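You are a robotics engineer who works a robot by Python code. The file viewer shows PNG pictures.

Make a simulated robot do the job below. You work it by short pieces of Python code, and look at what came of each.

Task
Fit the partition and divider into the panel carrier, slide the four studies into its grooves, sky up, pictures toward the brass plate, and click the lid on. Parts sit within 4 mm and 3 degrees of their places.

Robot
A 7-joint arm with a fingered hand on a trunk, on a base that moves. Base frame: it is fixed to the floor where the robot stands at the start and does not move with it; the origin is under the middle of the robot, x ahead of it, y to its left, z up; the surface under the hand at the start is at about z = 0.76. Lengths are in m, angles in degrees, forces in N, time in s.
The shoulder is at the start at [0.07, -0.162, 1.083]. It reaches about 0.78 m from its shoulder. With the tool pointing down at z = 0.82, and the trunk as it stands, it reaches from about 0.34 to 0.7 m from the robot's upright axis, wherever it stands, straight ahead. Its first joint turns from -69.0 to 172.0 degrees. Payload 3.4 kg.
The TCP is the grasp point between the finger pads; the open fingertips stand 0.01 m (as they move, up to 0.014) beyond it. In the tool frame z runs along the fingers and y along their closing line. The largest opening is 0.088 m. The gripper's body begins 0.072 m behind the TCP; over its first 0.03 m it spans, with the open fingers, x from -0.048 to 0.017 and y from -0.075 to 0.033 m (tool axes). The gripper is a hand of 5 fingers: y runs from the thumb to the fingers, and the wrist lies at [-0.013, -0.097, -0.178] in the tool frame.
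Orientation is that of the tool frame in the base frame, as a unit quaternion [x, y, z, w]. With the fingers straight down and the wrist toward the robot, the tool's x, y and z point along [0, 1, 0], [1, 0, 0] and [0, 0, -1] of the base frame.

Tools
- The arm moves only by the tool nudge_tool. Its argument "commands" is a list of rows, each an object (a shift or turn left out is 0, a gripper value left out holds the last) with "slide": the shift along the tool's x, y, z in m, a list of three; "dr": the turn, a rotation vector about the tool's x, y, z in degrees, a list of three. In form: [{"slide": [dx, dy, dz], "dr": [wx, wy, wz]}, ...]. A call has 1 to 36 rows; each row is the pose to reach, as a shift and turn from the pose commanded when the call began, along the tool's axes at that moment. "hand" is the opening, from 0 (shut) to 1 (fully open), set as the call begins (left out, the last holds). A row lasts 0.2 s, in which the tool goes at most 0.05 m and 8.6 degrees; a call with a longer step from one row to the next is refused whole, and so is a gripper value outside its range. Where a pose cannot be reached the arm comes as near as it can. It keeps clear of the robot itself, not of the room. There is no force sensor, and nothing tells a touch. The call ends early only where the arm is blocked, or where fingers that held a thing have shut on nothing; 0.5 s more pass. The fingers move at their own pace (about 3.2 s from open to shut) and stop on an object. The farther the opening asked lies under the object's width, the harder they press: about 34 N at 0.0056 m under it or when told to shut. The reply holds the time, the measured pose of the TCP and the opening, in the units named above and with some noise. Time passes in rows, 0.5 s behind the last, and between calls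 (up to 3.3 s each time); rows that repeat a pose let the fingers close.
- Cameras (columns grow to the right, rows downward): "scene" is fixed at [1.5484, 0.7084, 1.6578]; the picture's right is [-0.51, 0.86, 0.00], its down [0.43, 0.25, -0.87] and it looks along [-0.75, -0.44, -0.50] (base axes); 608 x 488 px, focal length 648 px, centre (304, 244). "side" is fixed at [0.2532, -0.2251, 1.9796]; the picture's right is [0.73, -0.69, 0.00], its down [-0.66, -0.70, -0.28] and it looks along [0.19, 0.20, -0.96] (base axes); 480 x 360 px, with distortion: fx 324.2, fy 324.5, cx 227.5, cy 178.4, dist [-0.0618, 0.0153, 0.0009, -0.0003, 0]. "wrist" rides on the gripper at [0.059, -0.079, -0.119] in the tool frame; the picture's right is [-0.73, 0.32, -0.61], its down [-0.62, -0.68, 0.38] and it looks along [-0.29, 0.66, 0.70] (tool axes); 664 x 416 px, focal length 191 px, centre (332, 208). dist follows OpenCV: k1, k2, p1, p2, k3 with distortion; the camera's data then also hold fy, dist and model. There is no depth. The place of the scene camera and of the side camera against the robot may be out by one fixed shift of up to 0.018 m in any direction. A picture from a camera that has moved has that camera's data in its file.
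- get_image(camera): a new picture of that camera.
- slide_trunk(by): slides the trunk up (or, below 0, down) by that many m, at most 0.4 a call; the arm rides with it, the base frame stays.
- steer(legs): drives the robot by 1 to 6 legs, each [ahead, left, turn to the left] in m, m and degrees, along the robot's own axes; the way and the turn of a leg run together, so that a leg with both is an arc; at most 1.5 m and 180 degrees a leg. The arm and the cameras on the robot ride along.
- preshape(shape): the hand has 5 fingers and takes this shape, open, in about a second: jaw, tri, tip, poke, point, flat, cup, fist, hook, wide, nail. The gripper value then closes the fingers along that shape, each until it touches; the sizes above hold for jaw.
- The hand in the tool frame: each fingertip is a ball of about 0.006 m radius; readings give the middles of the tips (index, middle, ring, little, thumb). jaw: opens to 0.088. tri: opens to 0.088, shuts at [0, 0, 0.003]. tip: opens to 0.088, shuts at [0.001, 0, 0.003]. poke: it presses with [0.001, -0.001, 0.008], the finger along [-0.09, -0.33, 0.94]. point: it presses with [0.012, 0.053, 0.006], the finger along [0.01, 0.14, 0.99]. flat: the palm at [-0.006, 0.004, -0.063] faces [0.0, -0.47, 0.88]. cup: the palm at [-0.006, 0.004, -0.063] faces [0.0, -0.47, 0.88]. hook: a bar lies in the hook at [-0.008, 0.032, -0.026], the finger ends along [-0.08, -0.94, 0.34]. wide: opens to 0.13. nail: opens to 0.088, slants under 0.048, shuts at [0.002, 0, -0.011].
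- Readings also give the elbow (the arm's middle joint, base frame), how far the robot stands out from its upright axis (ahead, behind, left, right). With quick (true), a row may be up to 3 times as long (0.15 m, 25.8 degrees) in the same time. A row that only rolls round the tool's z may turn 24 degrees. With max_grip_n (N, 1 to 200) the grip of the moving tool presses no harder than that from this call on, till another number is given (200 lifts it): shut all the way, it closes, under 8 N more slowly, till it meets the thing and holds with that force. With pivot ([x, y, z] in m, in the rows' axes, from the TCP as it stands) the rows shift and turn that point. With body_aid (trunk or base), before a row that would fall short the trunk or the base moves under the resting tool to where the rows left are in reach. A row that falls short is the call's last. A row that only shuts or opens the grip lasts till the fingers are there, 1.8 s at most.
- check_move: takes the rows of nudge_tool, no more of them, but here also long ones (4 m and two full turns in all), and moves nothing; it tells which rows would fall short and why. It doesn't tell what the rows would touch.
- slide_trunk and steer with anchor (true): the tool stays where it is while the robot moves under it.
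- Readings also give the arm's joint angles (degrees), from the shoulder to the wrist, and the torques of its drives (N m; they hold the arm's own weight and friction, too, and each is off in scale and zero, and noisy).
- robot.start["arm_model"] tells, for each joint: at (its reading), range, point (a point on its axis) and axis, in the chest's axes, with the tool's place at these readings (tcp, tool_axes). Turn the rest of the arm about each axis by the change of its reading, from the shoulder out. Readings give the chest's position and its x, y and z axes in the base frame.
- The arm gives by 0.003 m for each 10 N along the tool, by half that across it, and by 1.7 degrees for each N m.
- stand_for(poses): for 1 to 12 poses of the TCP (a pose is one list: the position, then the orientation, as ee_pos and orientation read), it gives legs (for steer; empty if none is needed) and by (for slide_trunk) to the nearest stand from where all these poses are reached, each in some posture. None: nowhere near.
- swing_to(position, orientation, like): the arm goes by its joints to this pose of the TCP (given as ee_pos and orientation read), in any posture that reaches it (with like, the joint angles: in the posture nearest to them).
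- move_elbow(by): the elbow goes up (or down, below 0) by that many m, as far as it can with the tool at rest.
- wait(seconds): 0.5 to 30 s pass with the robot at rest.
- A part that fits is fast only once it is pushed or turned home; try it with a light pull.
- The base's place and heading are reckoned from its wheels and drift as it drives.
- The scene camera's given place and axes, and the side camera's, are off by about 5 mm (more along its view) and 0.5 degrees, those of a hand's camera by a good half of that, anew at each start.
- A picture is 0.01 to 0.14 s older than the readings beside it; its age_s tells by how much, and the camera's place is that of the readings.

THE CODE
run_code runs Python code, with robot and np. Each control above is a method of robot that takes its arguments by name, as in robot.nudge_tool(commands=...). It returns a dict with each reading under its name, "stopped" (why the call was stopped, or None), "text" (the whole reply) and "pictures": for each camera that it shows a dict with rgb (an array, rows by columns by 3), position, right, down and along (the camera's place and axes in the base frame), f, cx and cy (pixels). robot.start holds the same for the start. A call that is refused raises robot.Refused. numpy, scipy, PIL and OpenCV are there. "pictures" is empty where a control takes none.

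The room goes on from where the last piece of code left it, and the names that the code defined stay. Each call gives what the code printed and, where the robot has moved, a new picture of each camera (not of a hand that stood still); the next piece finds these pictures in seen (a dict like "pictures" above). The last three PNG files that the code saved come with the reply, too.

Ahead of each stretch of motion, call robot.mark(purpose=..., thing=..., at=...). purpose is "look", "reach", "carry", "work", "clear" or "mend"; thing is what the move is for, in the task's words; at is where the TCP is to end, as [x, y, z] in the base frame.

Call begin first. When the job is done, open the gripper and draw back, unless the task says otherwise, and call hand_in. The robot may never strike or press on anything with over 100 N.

Request:
begin()

```text
The code runs in /workdir/runs/start0.
t: 0.0
ee_pos: [0.3068, 0.1343, 1.1494]
orientation: [0.707, 0.707, 0.0, -0.001]
width: 0.0875
shape: jaw
fingertips: [[0.0056, 0.0501, 0.0024], [-0.0091, 0.0501, 0.0029], [-0.0238, 0.0502, 0.0004], [-0.036, 0.0478, -0.0165], [-0.0008, -0.0503, 0.0004]]
joint angles: [154.5, 1.1, -94.0, 103.5, -63.8, 80.8, -80.7]
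joint torques: [5.77, 4.38, 2.03, -3.8, -0.5, 0.05, 0.01]
elbow: [0.2055, -0.1392, 1.3617]
trunk travel left (down, up): [-0.569, 0.371]
robot x, y, heading: [-0.003, 0.0009, -0.3]
stands out: [0.37, 0.261, 0.261, 0.261]
chest position: [0.0002, -0.0006, 1.0834]
chest axes: [[1.0, 0.0, -0.0002], [0.0, 1.0, 0.0005], [0.0002, -0.0005, 1.0]]
at 0 s; pictures: scene, wrist, side
```

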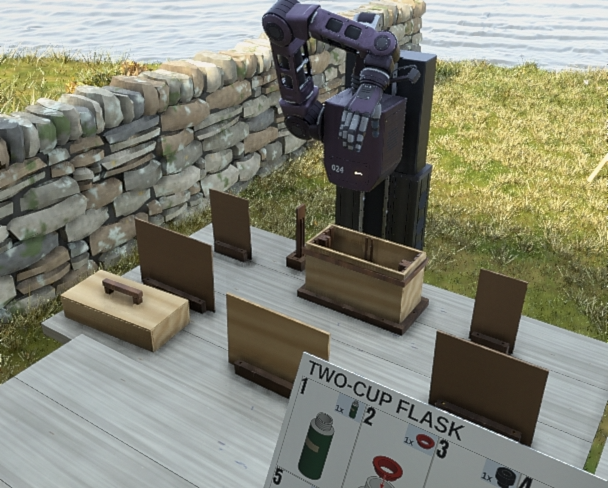

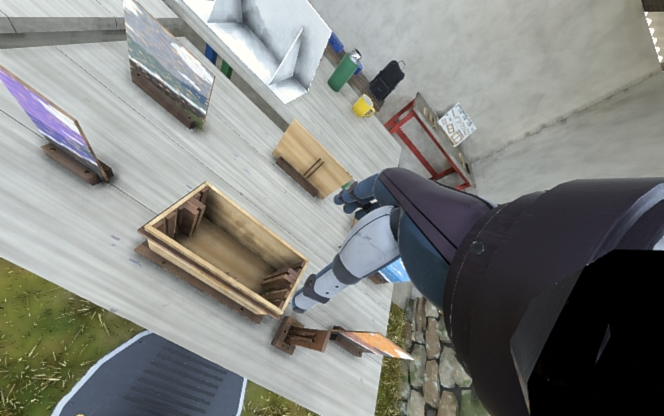

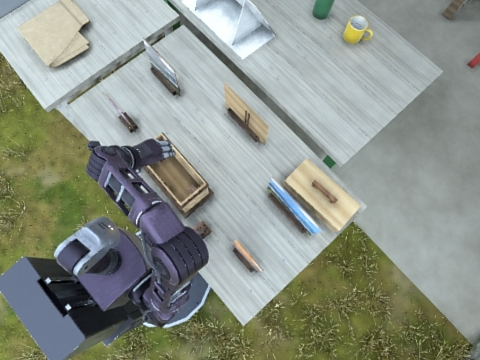

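```python
import cv2, json
from PIL import Image
s=robot.start
print(s.keys())
for k,v in s.items():
    if k!='pictures' and k!='text': print(k,v)
for c,p in s['pictures'].items():
    print(c,{k:(v if k!='rgb' else v.shape) for k,v in p.items()})
def crop(p,box,sc,name):
    im=p['rgb'] if isinstance(p,dict) else p
    x0,y0,x1,y1=box
    c=cv2.resize(np.ascontiguousarray(im[y0:y1,x0:x1]),None,fx=sc,fy=sc,interpolation=cv2.INTER_CUBIC)
    Image.fromarray(c).save(name)
P=s['pictures']
crop(P['scene'],(270,180,450,350),6,'a.png')
crop(P['wrist'],(120,160,420,380),4,'b.png')
crop(P['side'],(80,20,380,300),4,'c.png')
```

```text
dict_keys(['stopped', 'text', 't', 'ee_pos', 'orientation', 'width', 'shape', 'fingertips', 'joint angles', 'joint torques', 'elbow', 'trunk travel left (down, up)', 'robot x, y, heading', 'stands out', 'chest position', 'chest axes', 'pictures', 'arm_model'])
stopped None
t 0.0
ee_pos [0.3068, 0.1343, 1.1494]
orientation [0.707, 0.707, 0.0, -0.001]
width 0.0875
shape jaw
fingertips [[0.0056, 0.0501, 0.0024], [-0.0091, 0.0501, 0.0029], [-0.0238, 0.0502, 0.0004], [-0.036, 0.0478, -0.0165], [-0.0008, -0.0503, 0.0004]]
joint angles [154.5, 1.1, -94.0, 103.5, -63.8, 80.8, -80.7]
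joint torques [5.77, 4.38, 2.03, -3.8, -0.5, 0.05, 0.01]
elbow [0.2055, -0.1392, 1.3617]
trunk travel left (down, up) [-0.569, 0.371]
robot x, y, heading [-0.003, 0.0009, -0.3]
stands out [0.37, 0.261, 0.261, 0.261]
chest position [0.0002, -0.0006, 1.0834]
chest axes [[1.0, 0.0, -0.0002], [0.0, 1.0, 0.0005], [0.0002, -0.0005, 1.0]]
arm_model {'at': [154.47, 1.11, -93.96, 103.52, -63.79, 80.78, -80.69], 'range': [[-66.0, 170.0], [-23.0, 147.0], [-147.0, 147.0], [2.0, 144.0], [-164.0, 164.0], [-81.0, 81.0], [-172.0, 172.0]], 'point': [[0.0698, -0.0946, 0.0001], [0.0698, -0.1611, 0.0001], [0.1097, -0.1629, 0.0837], [0.2049, -0.1385, 0.2785], [0.2146, -0.051, 0.2847], [0.209, 0.1219, 0.2451], [0.2421, 0.122, 0.2012]], 'axis': [[0.0, -1.0, 0.0005], [0.9024, -0.0002, -0.4308], [0.4307, -0.0189, 0.9023], [-0.8997, 0.0693, 0.431], [-0.032, 0.9742, -0.2234], [-0.788, -0.1621, -0.594], [0.6018, 0.001, -0.7986]], 'slides': [False, False, False, False, False, False, False], 'tcp': [0.3058, 0.1347, 0.0673], 'tool_axes': [[-0.0009, 1.0, 0.0006], [1.0, 0.0009, 0.0], [0.0, 0.0006, -1.0]]}
scene {'position': array([1.5484, 0.7084, 1.6578]), 'right': array([-0.5089,  0.8608,  0.    ]), 'down': array([ 0.4278,  0.2529, -0.8678]), 'along': array([-0.747 , -0.4416, -0.497 ]), 'f': 647.5, 'cx': 304.0, 'cy': 244.0, 'age_s': 0.054, 'rgb': (488, 608, 3)}
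wrist {'position': array([0.2281, 0.1933, 1.2694]), 'right': array([ 0.3228, -0.7268,  0.6063]), 'down': array([-0.681 , -0.6232, -0.3844]), 'along': array([ 0.6572, -0.2888, -0.6961]), 'f': 190.7, 'cx': 332.0, 'cy': 208.0, 'age_s': 0.026, 'rgb': (416, 664, 3)}
side {'position': array([ 0.2532, -0.2251,  1.9796]), 'right': array([ 0.7275, -0.6861,  0.    ]), 'down': array([-0.6588, -0.6986, -0.2792]), 'along': array([ 0.1916,  0.2031, -0.9602]), 'f': 324.2, 'cx': 227.5, 'cy': 178.4, 'fy': 324.5, 'dist': array([-0.0618,  0.0153,  0.0009, -0.0003,  0.    ]), 'model': 'radial', 'age_s': 0.114, 'rgb': (360, 480, 3)}
at 0 s; pictures: a.png, b.png, c.png
```

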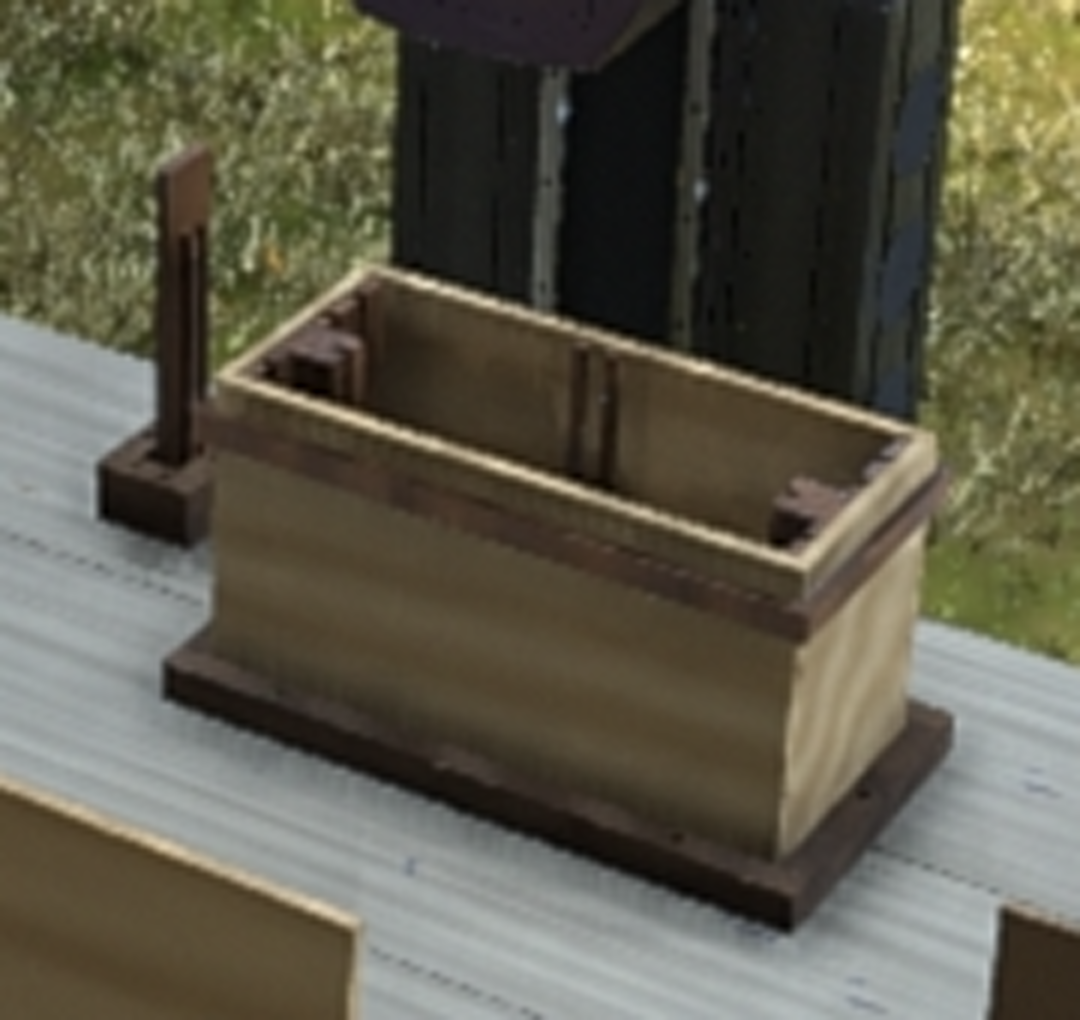

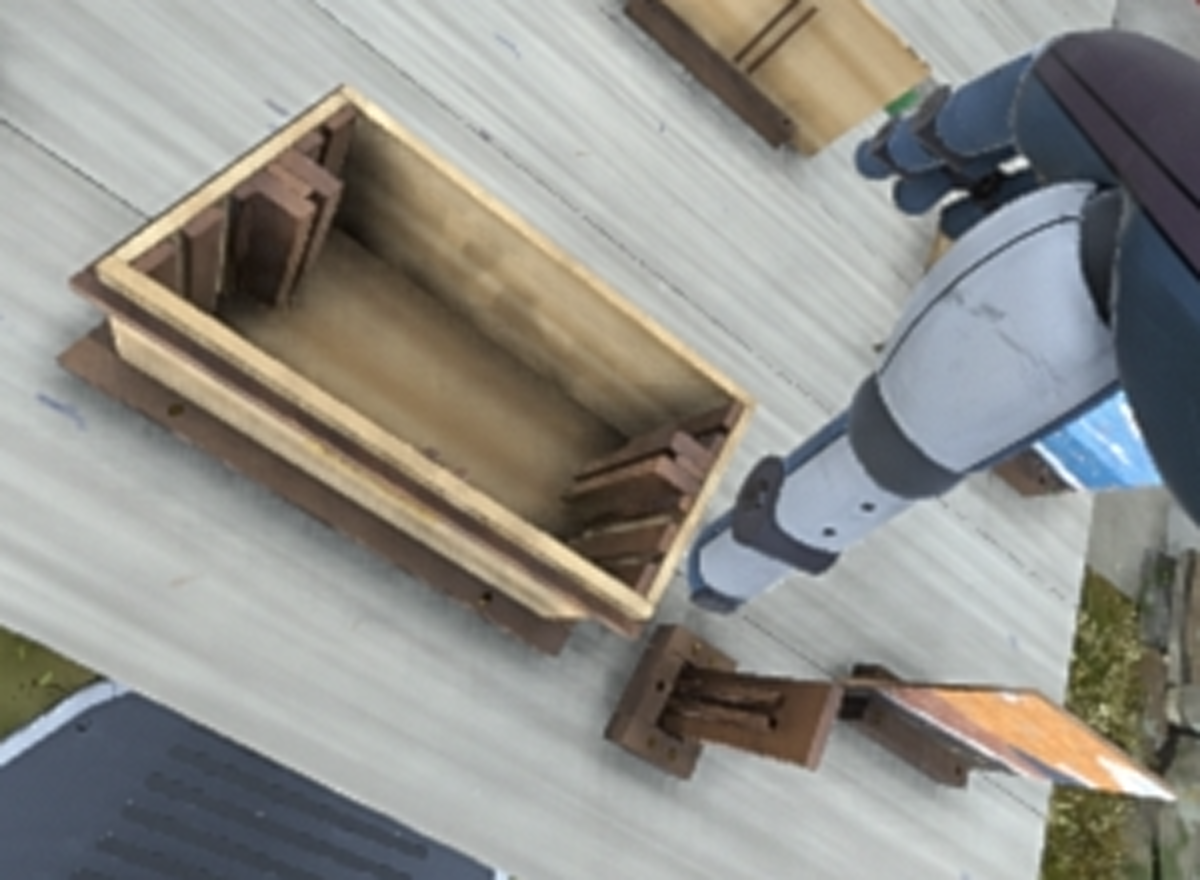

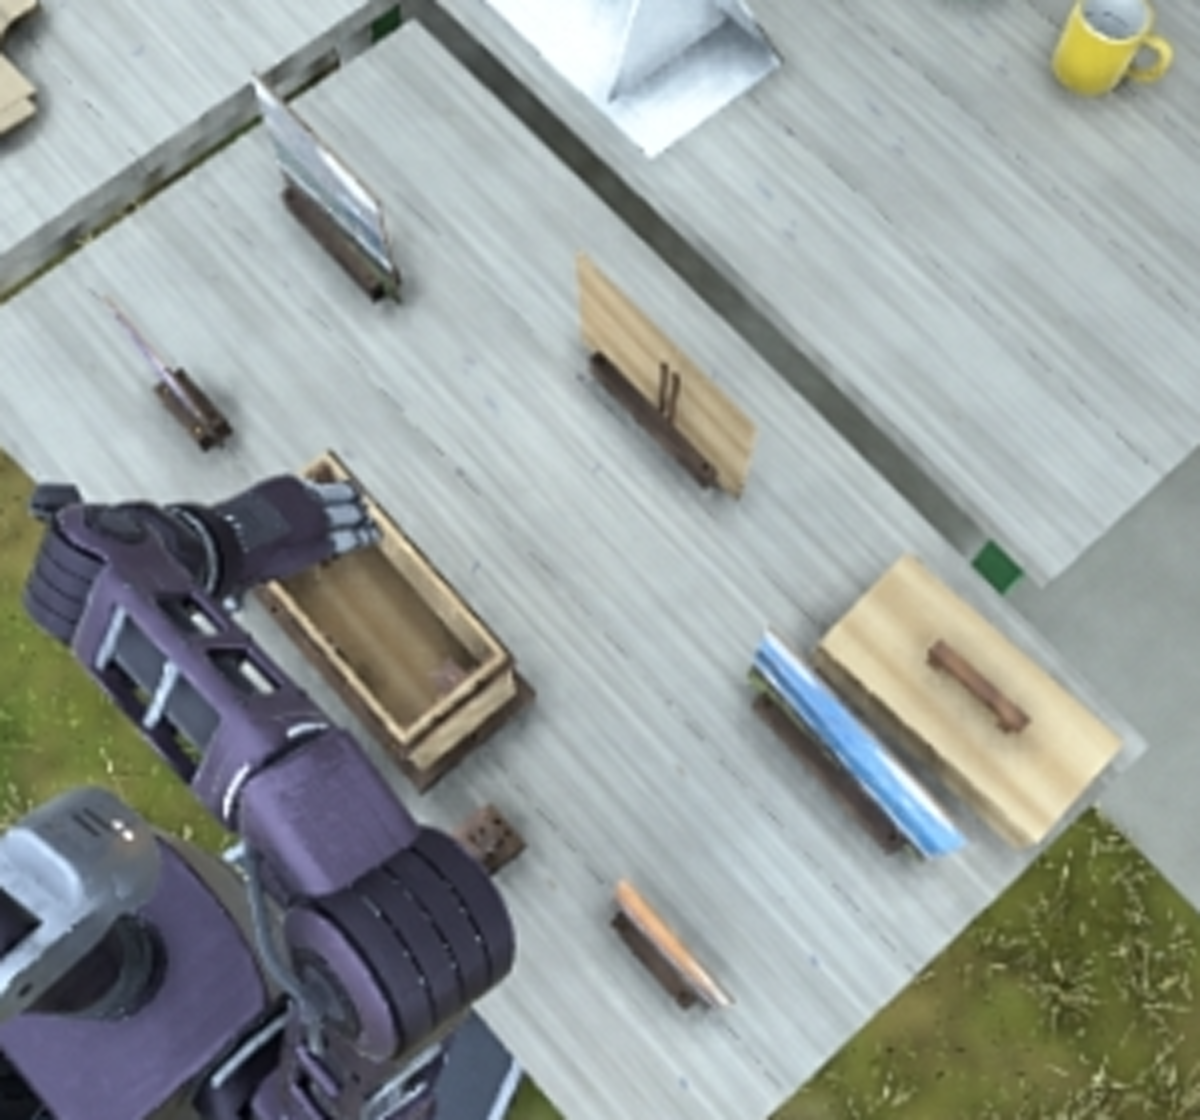

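```python
def grab(cam,n=6):
    ims=[];p=None
    for i in range(n):
        r=robot.get_image(camera=cam); p=r['pictures'][cam]; ims.append(p['rgb'].astype(np.float32))
    p=dict(p); p['rgb']=np.clip(np.mean(ims,0),0,255).astype(np.uint8); p['reading']={k:v for k,v in r.items() if k not in('pictures','text')}
    return p
import time
t0=time.time()
S0=grab('scene',10);W0=grab('wrist',10);D0=grab('side',10)
print(time.time()-t0, W0['reading'])
crop(W0,(0,0,240,200),5,'a.png')
crop(W0,(130,170,320,330),6,'b.png')
crop(W0,(260,100,440,380),4,'c.png')
```

```text
9.25473165512085 {'stopped': None, 'taken': ''}
at 0 s; pictures: a.png, b.png, c.png
```

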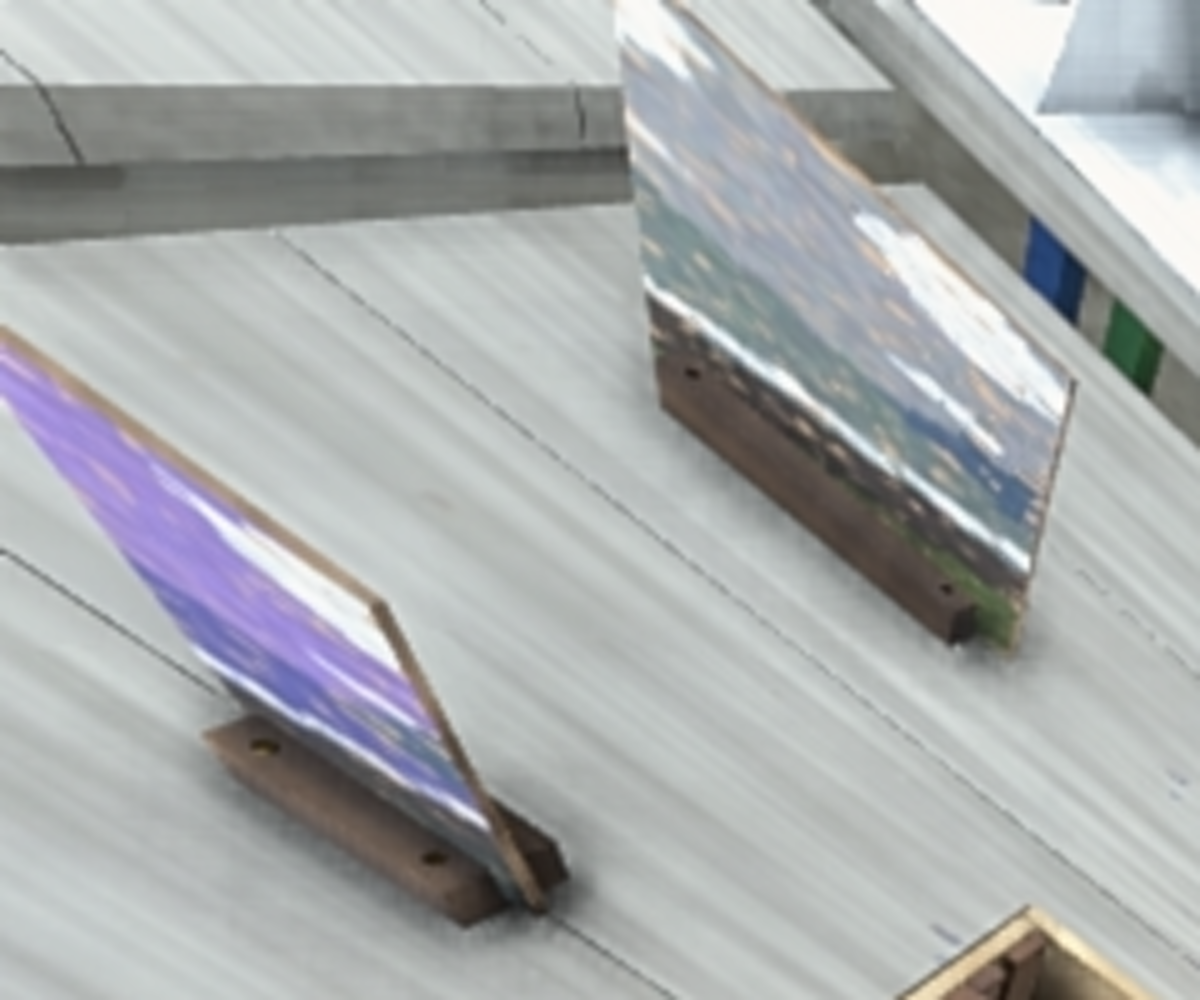

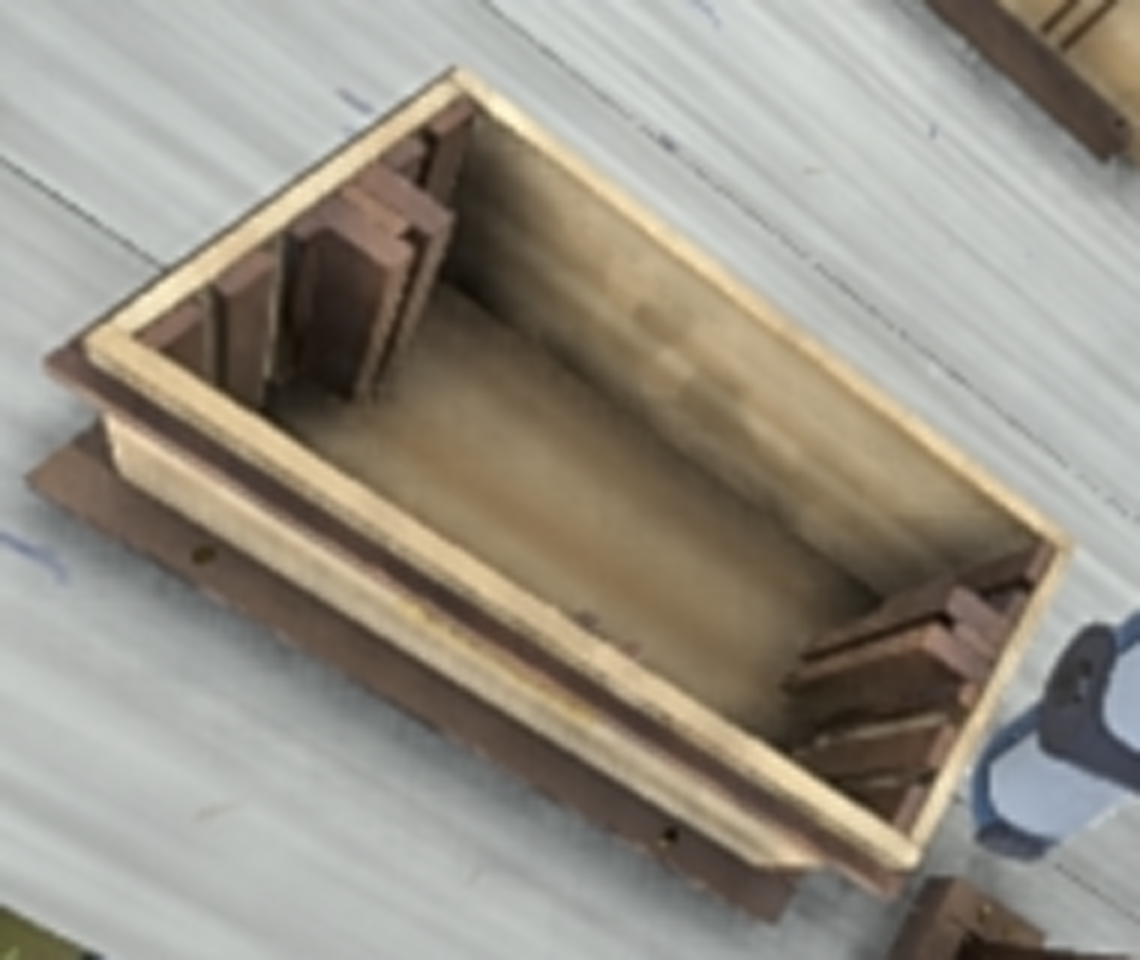

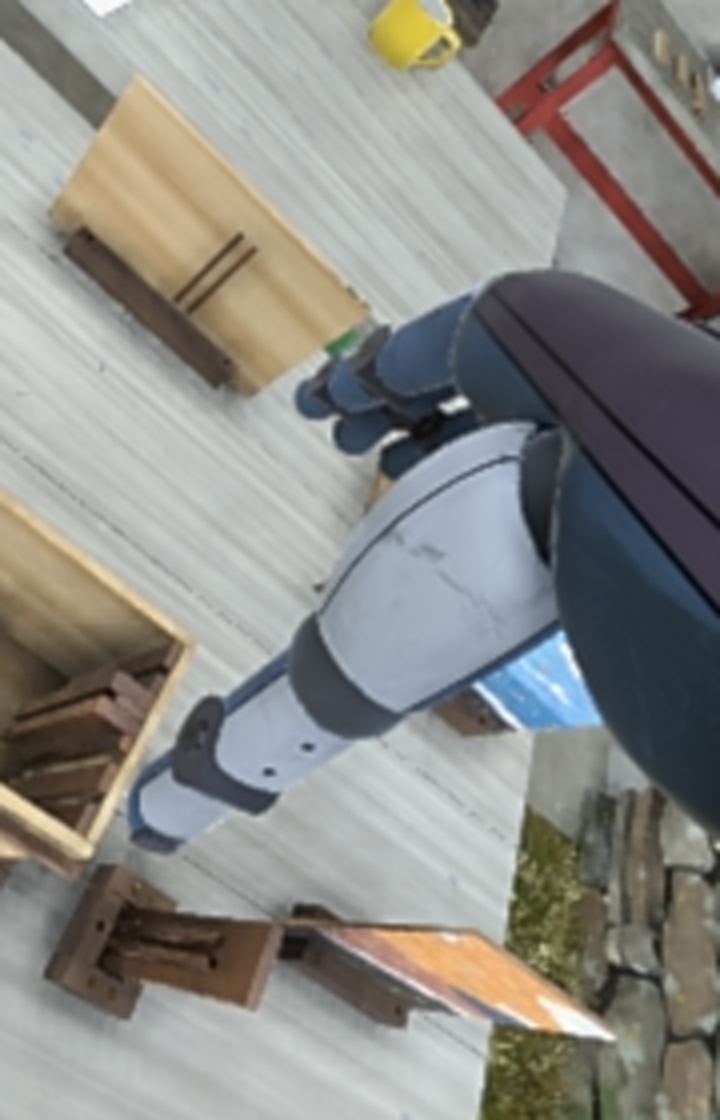

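```python
from scipy.spatial.transform import Rotation as Rot
from scipy.optimize import least_squares
np.set_printoptions(precision=4,suppress=True,linewidth=160)
def camR(p): return np.array([p['right'],p['down'],p['along']],float)
def proj(p,X):
    X=np.atleast_2d(np.array(X,float)); c=(X-p['position'])@camR(p).T
    x=c[:,0]/c[:,2]; y=c[:,1]/c[:,2]
    if 'dist' in p:
        k1,k2,p1,p2,k3=p['dist']; r2=x*x+y*y; k=1+k1*r2+k2*r2**2+k3*r2**3
        x,y=x*k+2*p1*x*y+p2*(r2+2*x*x), y*k+p1*(r2+2*y*y)+2*p2*x*y
    return np.stack([p['f']*x+p['cx'],p.get('fy',p['f'])*y+p['cy']],1)
def ray(p,uv):
    x=(uv[0]-p['cx'])/p['f']; y=(uv[1]-p['cy'])/p.get('fy',p['f'])
    if 'dist' in p:
        x,y=cv2.undistortPoints(np.array([[[x,y]]],float),np.eye(3),p['dist'])[0,0]
    d=np.array([x,y,1])@camR(p); return d/np.linalg.norm(d)
def onz(p,uv,z):
    d=ray(p,uv); return p['position']+d*(z-p['position'][2])/d[2]
def tri(obs):
    A=np.zeros((3,3));b=np.zeros(3)
    for p,uv in obs:
        d=ray(p,uv);M=np.eye(3)-np.outer(d,d);A+=M;b+=M@p['position']
    X=np.linalg.solve(A,b)
    return X,[round(float(np.linalg.norm(np.cross(ray(p,uv),X-p['position']))),4) for p,uv in obs]
def cu(o,sc,u,v): return (o[0]+u/sc,o[1]+v/sc)
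for n,a,b in [('nr',(372,265),(915,866)),('fr',(220,378),(1073,543)),('fl',(808,572),(455,68)),('nl',(935,435),(85,343))]:
    print(n,tri([(S0,cu((270,180),6,*a)),(W0,cu((130,170),6,*b))]))
crop(S0,(50,170,330,400),4,'a.png')
crop(S0,(400,250,600,450),5,'b.png')
crop(D0,(180,140,380,290),6,'c.png')
```

```text
nr (array([0.2934, 0.0437, 0.9039]), [0.0034, 0.0034])
fr (array([0.4072, 0.0396, 0.9039]), [0.0015, 0.0015])
fl (array([0.418 , 0.2927, 0.9011]), [0.0009, 0.0009])
nl (array([0.3025, 0.2956, 0.9006]), [0.0015, 0.0015])
at 0 s; pictures: a.png, b.png, c.png
```

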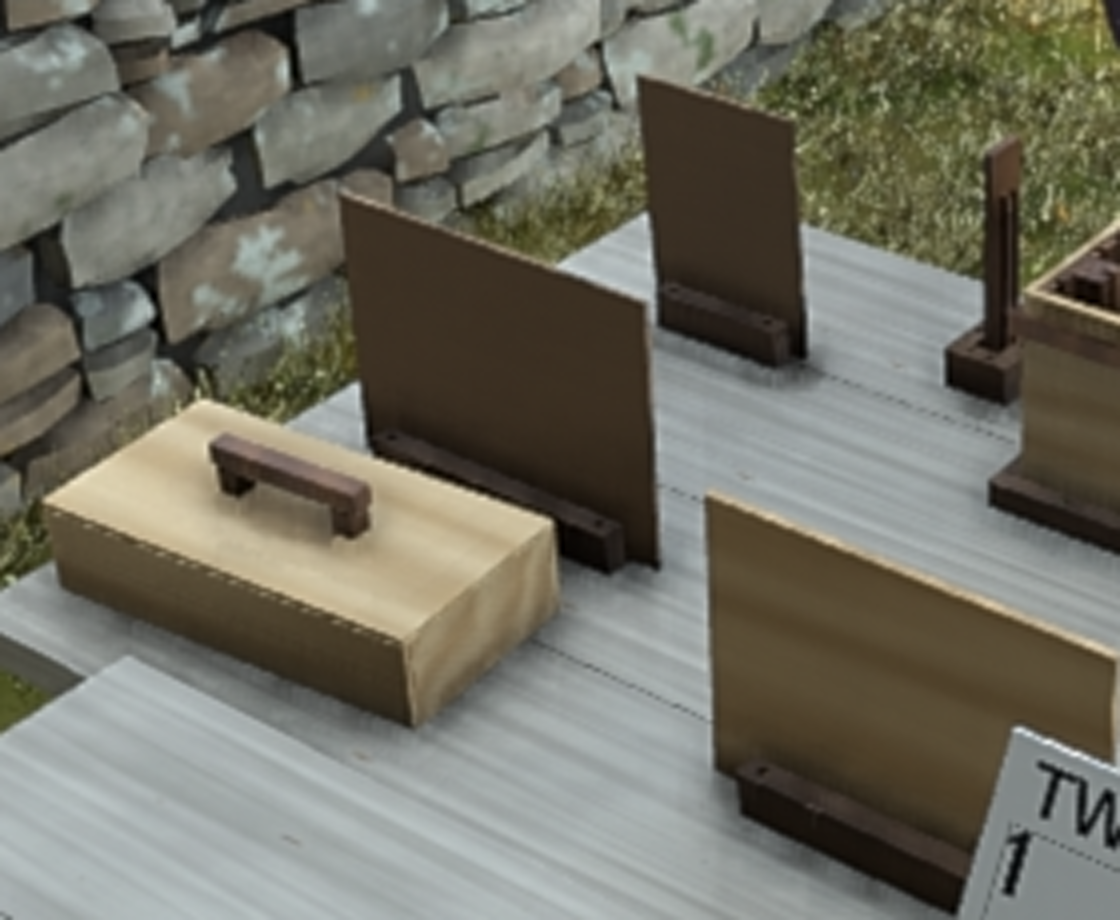

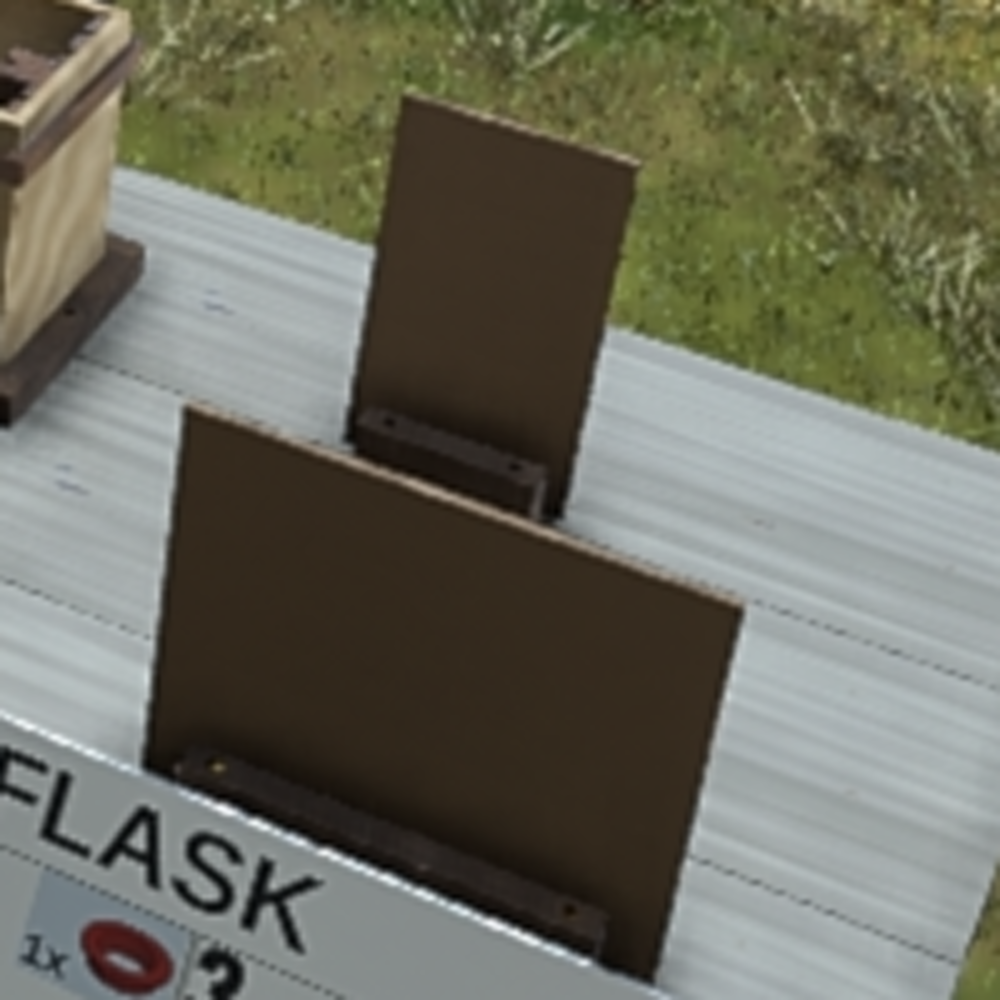

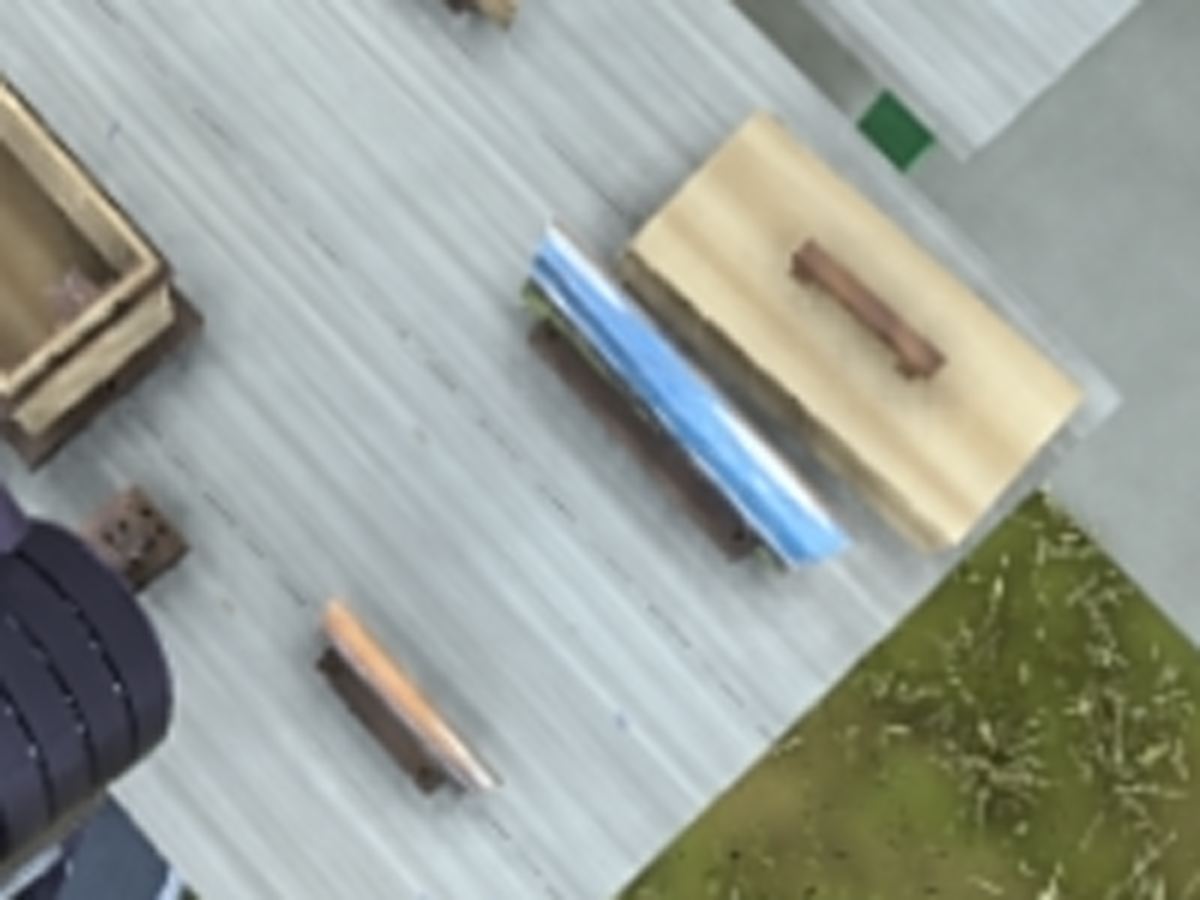

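```python
crop(D0,(90,25,290,165),6,'a.png')
crop(D0,(130,120,250,250),8,'b.png')
crop(W0,(260,300,420,370),7,'c.png')
```

```text
at 0 s; pictures: a.png, b.png, c.png
```

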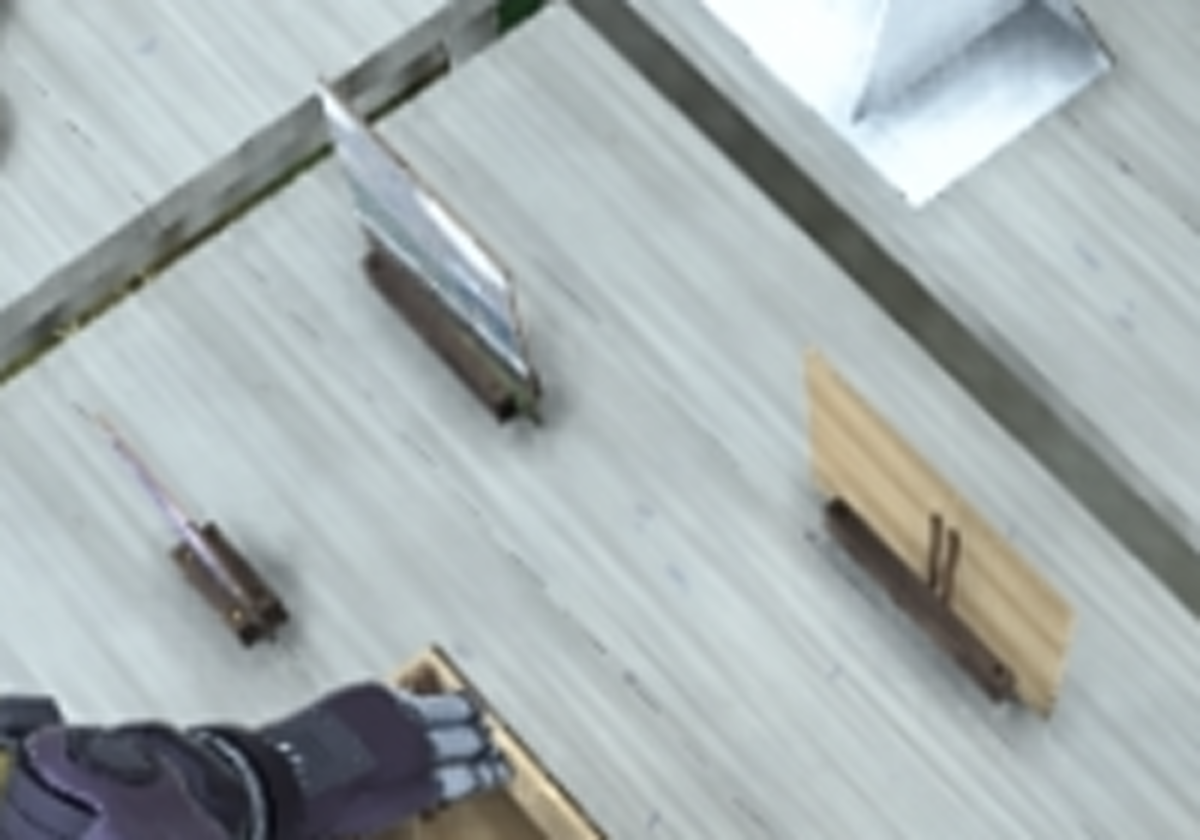

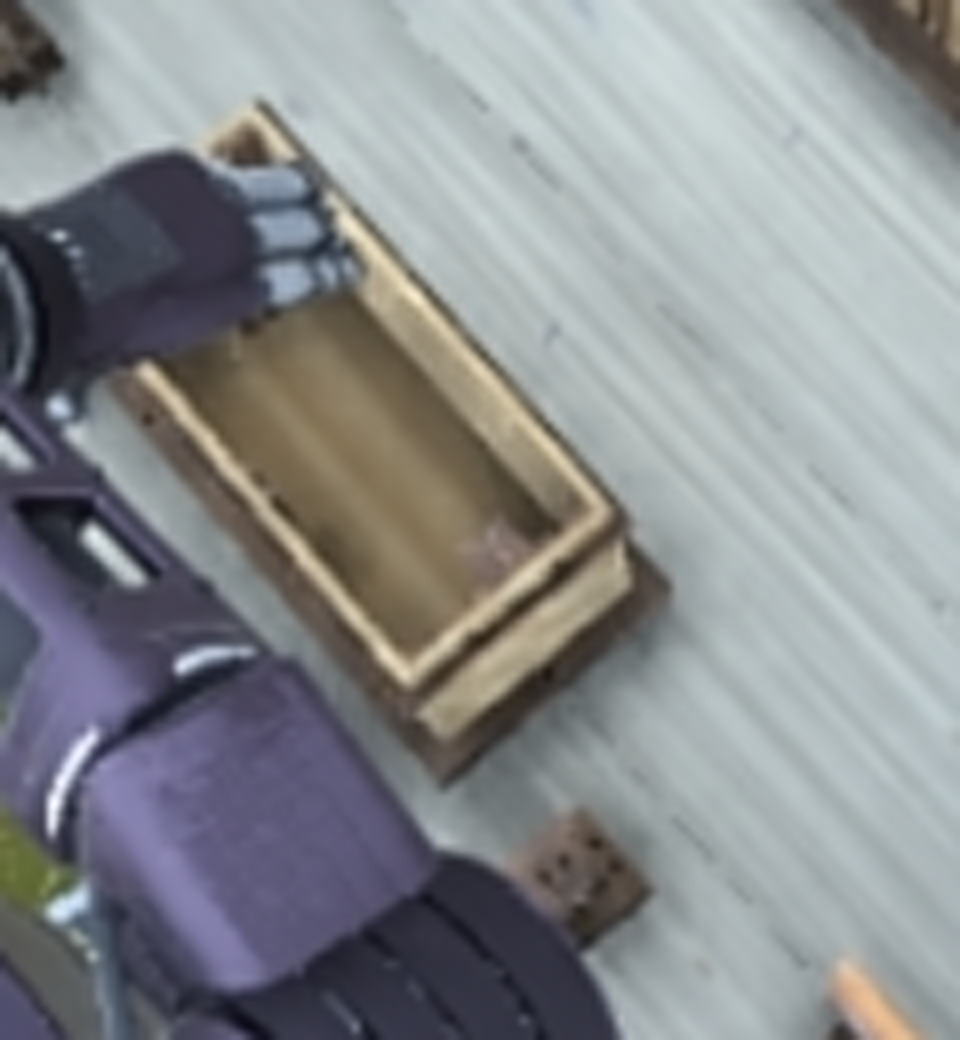

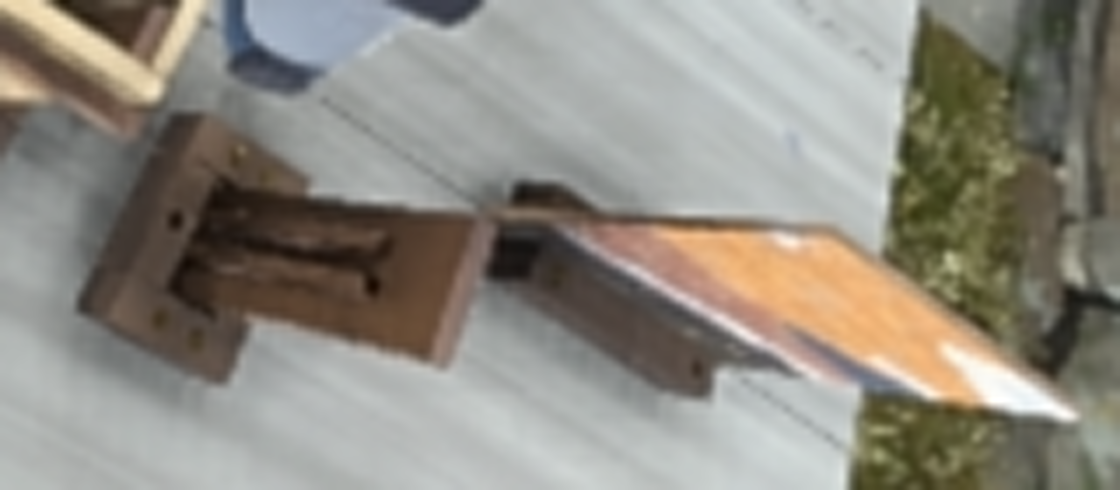

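```python
sa=lambda u,v:('S',cu((50,170),4,u,v)); sb=lambda u,v:('S',cu((400,250),5,u,v)); sc_=lambda u,v:('S',cu((270,180),6,u,v))
da=lambda u,v:('D',cu((90,25),6,u,v)); db=lambda u,v:('D',cu((130,120),8,u,v)); dc=lambda u,v:('D',cu((180,140),6,u,v))
wa=lambda u,v:('W',cu((0,0),5,u,v)); wb=lambda u,v:('W',cu((130,170),6,u,v)); wc=lambda u,v:('W',cu((260,100),4,u,v)); wd=lambda u,v:('W',cu((260,300),7,u,v))
OBS={'c_nr':[sc_(372,265),wb(915,866),db(408,688)],'c_fr':[sc_(220,378),wb(1073,543),db(614,512)],'c_fl':[sc_(808,572),wb(455,68),db(254,104)],'c_nl':[sc_(935,435),wb(85,343)],
'SR_tr':[sa(638,75),dc(502,785),wd(1082,418)],'SR_tl':[sa(797,122),dc(337,598),wd(832,228)],
'LR_tr':[sa(340,192),dc(852,545)],'LR_tl':[sa(648,302),dc(552,222)],
'P_tr':[sa(707,492),da(1078,607),wc(371,313)],'P_tl':[sa(1118,655),da(808,342),wc(139,73)],'P_br':[sa(714,767),da(1049,720),wc(250,396)],
'lid_nr':[sa(203,400),dc(952,545)],'lid_fr':[sa(43,500),dc(1084,395)],'lid_fl':[sa(406,643),dc(763,110)],'lid_nl':[sa(552,520),dc(631,245)],
'SL_tr':[sb(405,92),wa(380,600)],'SL_tl':[sb(640,162),da(78,405)],'SL_br':[sb(347,438),da(273,642),wa(540,908)],
'LL_tr':[sb(187,403),da(513,277),wa(1075,380)],'LL_tl':[sb(745,605),da(320,78)],'LL_br':[sb(143,770),da(540,425),wa(1015,652)],
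'div_f':[sa(990,152),wd(488,215)],'div_n':[sa(1016,138),wd(443,367)],
'h_l':[sa(363,487),dc(805,247)],'h_r':[sa(217,438),dc(937,367)]}
def pert(p,d):
    q=dict(p); R=Rot.from_rotvec(d[3:6]).as_matrix()
    q['position']=p['position']+d[:3]
    for k in('right','down','along'): q[k]=R@p[k]
    return q
C0={'S':S0,'D':D0,'W':W0}
names=list(OBS)
X0=np.array([tri([(C0[c],uv) for c,uv in OBS[n]])[0] for n in names])
def res(v):
    cs={c:pert(C0[c],v[6*i:6*i+6]) for i,c in enumerate('SDW')}
    X=v[18:].reshape(-1,3); r=[]
    for n,x in zip(names,X):
        for c,uv in OBS[n]: r+=list((proj(cs[c],x)[0]-uv)/0.5)
    for i,(a,b) in enumerate([(0.01,0.009),(0.01,0.009),(0.003,0.005)]):
        r+=list(v[6*i:6*i+3]/a)+list(v[6*i+3:6*i+6]/b)
    return np.array(r)
o=least_squares(res,np.r_[np.zeros(18),X0.ravel()],loss='soft_l1',x_scale=0.001)
print(o.x[:18].reshape(3,6), np.sqrt(np.mean(o.fun**2)))
PT=dict(zip(names,o.x[18:].reshape(-1,3)))
for n in names: print(n,PT[n])
for a,b in [('c_nr','c_nl'),('c_fr','c_fl'),('c_nr','c_fr'),('c_nl','c_fl'),('SR_tr','SR_tl'),('SL_tr','SL_tl'),('LR_tr','LR_tl'),('LL_tr','LL_tl'),('P_tr','P_tl'),('lid_nr','lid_nl'),('lid_fr','lid_fl'),('lid_nr','lid_fr'),('div_n','div_f'),('h_r','h_l')]:
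    d=PT[b]-PT[a]; print(a,b,round(np.linalg.norm(d),4),round(np.degrees(np.arctan2(d[1],d[0])),1),(PT[a]+PT[b])/2)
C1={c:pert(C0[c],o.x[6*i:6*i+6]) for i,c in enumerate('SDW')}
```

```text
[[ 0.0006  0.0033 -0.0097  0.0032  0.0101  0.0093]
 [-0.0014  0.002   0.0016 -0.0014 -0.007  -0.0048]
 [ 0.0001 -0.0005  0.0005  0.0012 -0.0029 -0.0016]] 0.8054000649969709
c_nr [0.2949 0.0407 0.9052]
c_fr [0.409  0.0374 0.9046]
c_fl [0.4189 0.2907 0.9044]
c_nl [0.3035 0.2929 0.9055]
SR_tr [ 0.3431 -0.2999  0.9376]
SR_tl [ 0.3491 -0.1695  0.9385]
LR_tr [ 0.5708 -0.3446  0.937 ]
LR_tl [ 0.5808 -0.1046  0.9381]
P_tr [0.7081 0.0314 0.9315]
P_tl [0.7182 0.2709 0.9335]
P_br [0.714  0.0304 0.7609]
lid_nr [ 0.6513 -0.4002  0.8147]
lid_fr [ 0.7785 -0.395   0.8163]
lid_fl [ 0.769  -0.1286  0.8145]
lid_nl [ 0.643  -0.1342  0.8176]
SL_tr [0.3631 0.4351 0.9397]
SL_tl [0.3712 0.5354 0.9439]
SL_br [0.3692 0.4369 0.7633]
LL_tr [0.6145 0.4357 0.9394]
LL_tl [0.6234 0.6341 0.9406]
LL_br [0.6129 0.4373 0.7622]
div_f [ 0.3058 -0.0508  0.9297]
div_n [ 0.2717 -0.0533  0.9255]
h_l [ 0.7084 -0.2109  0.8501]
h_r [ 0.7129 -0.3178  0.8485]
c_nr c_nl 0.2523 88.0 [0.2992 0.1668 0.9053]
c_fr c_fl 0.2535 87.7 [0.414  0.1641 0.9045]
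c_nr c_fr 0.1141 -1.6 [0.3519 0.0391 0.9049]
c_nl c_fl 0.1154 -1.1 [0.3612 0.2918 0.9049]
SR_tr SR_tl 0.1305 87.4 [ 0.3461 -0.2347  0.938 ]
SL_tr SL_tl 0.1007 85.4 [0.3672 0.4853 0.9418]
LR_tr LR_tl 0.2402 87.6 [ 0.5758 -0.2246  0.9376]
LL_tr LL_tl 0.1987 87.4 [0.6189 0.5349 0.94  ]
P_tr P_tl 0.2397 87.6 [0.7132 0.1511 0.9325]
lid_nr lid_nl 0.2661 91.8 [ 0.6471 -0.2672  0.8162]
lid_fr lid_fl 0.2666 92.0 [ 0.7738 -0.2618  0.8154]
lid_nr lid_fr 0.1274 2.3 [ 0.7149 -0.3976  0.8155]
div_n div_f 0.0345 4.0 [ 0.2887 -0.0521  0.9276]
h_r h_l 0.1071 92.5 [ 0.7107 -0.2644  0.8493]
at 0 s; pictures: none, as the robot has not moved
```

```python
def ortho(p,org,ex,ey,ur,vr,res=0.0003,interp=cv2.INTER_CUBIC):
    u=np.arange(ur[0],ur[1],res)+res/2; v=np.arange(vr[0],vr[1],res)+res/2
    U,V=np.meshgrid(u,v); X=np.array(org)+U[...,None]*np.array(ex)+V[...,None]*np.array(ey)
    uv=proj(p,X.reshape(-1,3)).reshape(U.shape+(2,)).astype(np.float32)-0.5
    return cv2.remap(p['rgb'],uv[...,0],uv[...,1],interp)
def grid(im,ur,vr,res,step=0.01,lab=2):
    im=im.copy()
    for i in range(int(np.ceil(ur[0]/step)),int(ur[1]/step)+1):
        x=int(round((i*step-ur[0])/res)); cv2.line(im,(x,0),(x,10),(255,0,0),1); cv2.line(im,(x,im.shape[0]-10),(x,im.shape[0]),(255,0,0),1)
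        if i%lab==0: cv2.putText(im,str(int(round(i*step*1000))),(x-12,24),0,0.4,(255,0,0),1)
    for i in range(int(np.ceil(vr[0]/step)),int(vr[1]/step)+1):
        y=int(round((i*step-vr[0])/res)); cv2.line(im,(0,y),(10,y),(255,0,0),1); cv2.line(im,(im.shape[1]-10,y),(im.shape[1],y),(255,0,0),1)
        if i%lab==0: cv2.putText(im,str(int(round(i*step*1000))),(12,y+4),0,0.4,(255,0,0),1)
    return im
def save(im,n): Image.fromarray(im).save(n)
yaw=np.radians(-2.2); cex=np.array([np.cos(yaw),np.sin(yaw),0]); cey=np.array([-np.sin(yaw),np.cos(yaw),0])
org=np.array([0.3566,0.1654,0.898])
ur=(-0.15,0.15);vr=(-0.075,0.075)
save(np.vstack([grid(ortho(C1[c],org,-cey,-cex,ur,vr,0.00025),ur,vr,0.00025) for c in 'WS']),'a.png')
ur=(-0.9,0.6);vr=(-1.0,0.1)
save(grid(ortho(C1['D'],[0,0,0.76],[0,-1,0],[-1,0,0],ur,vr,0.0015),ur,vr,0.0015,0.05),'b.png')
AM=s['arm_model']; q0=np.radians(AM['at']); AP=np.array(AM['point']); AX=np.array(AM['axis']); AX/=np.linalg.norm(AX,axis=1)[:,None]; RNG=np.radians(AM['range'])
def fk(q):
    R=np.eye(3);t=np.zeros(3);pts=[]
    for i in range(7):
        pts.append(R@AP[i]+t)
        Ri=Rot.from_rotvec(AX[i]*(q[i]-q0[i])).as_matrix(); ti=AP[i]-Ri@AP[i]
        t=R@ti+t; R=R@Ri
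    return R@np.array(AM['tcp'])+t, R@np.array(AM['tool_axes']).T, np.array(pts)
def Rdown(yaw=0): return Rot.from_euler('z',yaw,degrees=True).as_matrix()@np.array([[0,1,0],[1,0,0],[0,0,-1.]])
def pose(p,R): return [float(x) for x in p]+[float(x) for x in Rot.from_matrix(R).as_quat()]
for n,ps in {'part':[([0.713,0.151,0.915],-2.4),([0.713,0.151,0.98],-2.4),([0.35,0.165,1.11],-2.4),([0.35,0.165,0.92],-2.4)],
 'div':[([0.289,-0.052,0.915],90),([0.289,-0.052,1.1],90),([0.325,0.15,1.11],88),([0.325,0.15,0.92],88)],
 'div-':[([0.289,-0.052,0.915],-90),([0.289,-0.052,1.1],-90),([0.325,0.15,1.11],-92),([0.325,0.15,0.92],-92)],
 'LL':[([0.619,0.535,0.925],-2.4),([0.619,0.535,1.0],-2.4),([0.37,0.165,1.13],-2.4),([0.37,0.165,0.93],-2.4)],
 'SL':[([0.367,0.485,0.925],-2.4),([0.367,0.485,1.13],-2.4),([0.325,0.095,1.13],-2.4),([0.325,0.095,0.93],-2.4)],
 'LR':[([0.576,-0.225,0.925],-2.4),([0.576,-0.225,1.0],-2.4),([0.395,0.165,1.13],-2.4),([0.395,0.165,0.93],-2.4)],
 'SR':[([0.346,-0.235,0.925],-2.4),([0.346,-0.235,1.1],-2.4),([0.325,0.22,1.13],-2.4),([0.325,0.22,0.93],-2.4)],
 'lid':[([0.711,-0.264,0.84],2),([0.711,-0.264,1.0],2),([0.357,0.165,1.06],-2.4),([0.357,0.165,0.97],-2.4)]}.items():
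    print(n,robot.stand_for(poses=[pose(p,Rdown(y)) for p,y in ps])['text'])
```

```text
part legs: [[0.075, 0.0, 0.0], [0.0, 0.0, 30.0]]
by: 0.0
div legs: []
by: -0.1
div- legs: [[-0.075, 0.15, 0.0]]
by: 0.2
LL legs: [[0.0, 0.525, 0.0], [0.0, 0.0, 15.0]]
by: 0.0
SL legs: [[-0.075, 0.3, 0.0]]
by: 0.1
LR legs: []
by: 0.0
SR legs: [[0.0, 0.075, 0.0]]
by: 0.0
lid legs: [[0.075, 0.0, 0.0], [0.0, 0.0, 15.0]]
by: 0.0
at 0 s; pictures: scene, wrist, side, a.png, b.png
```

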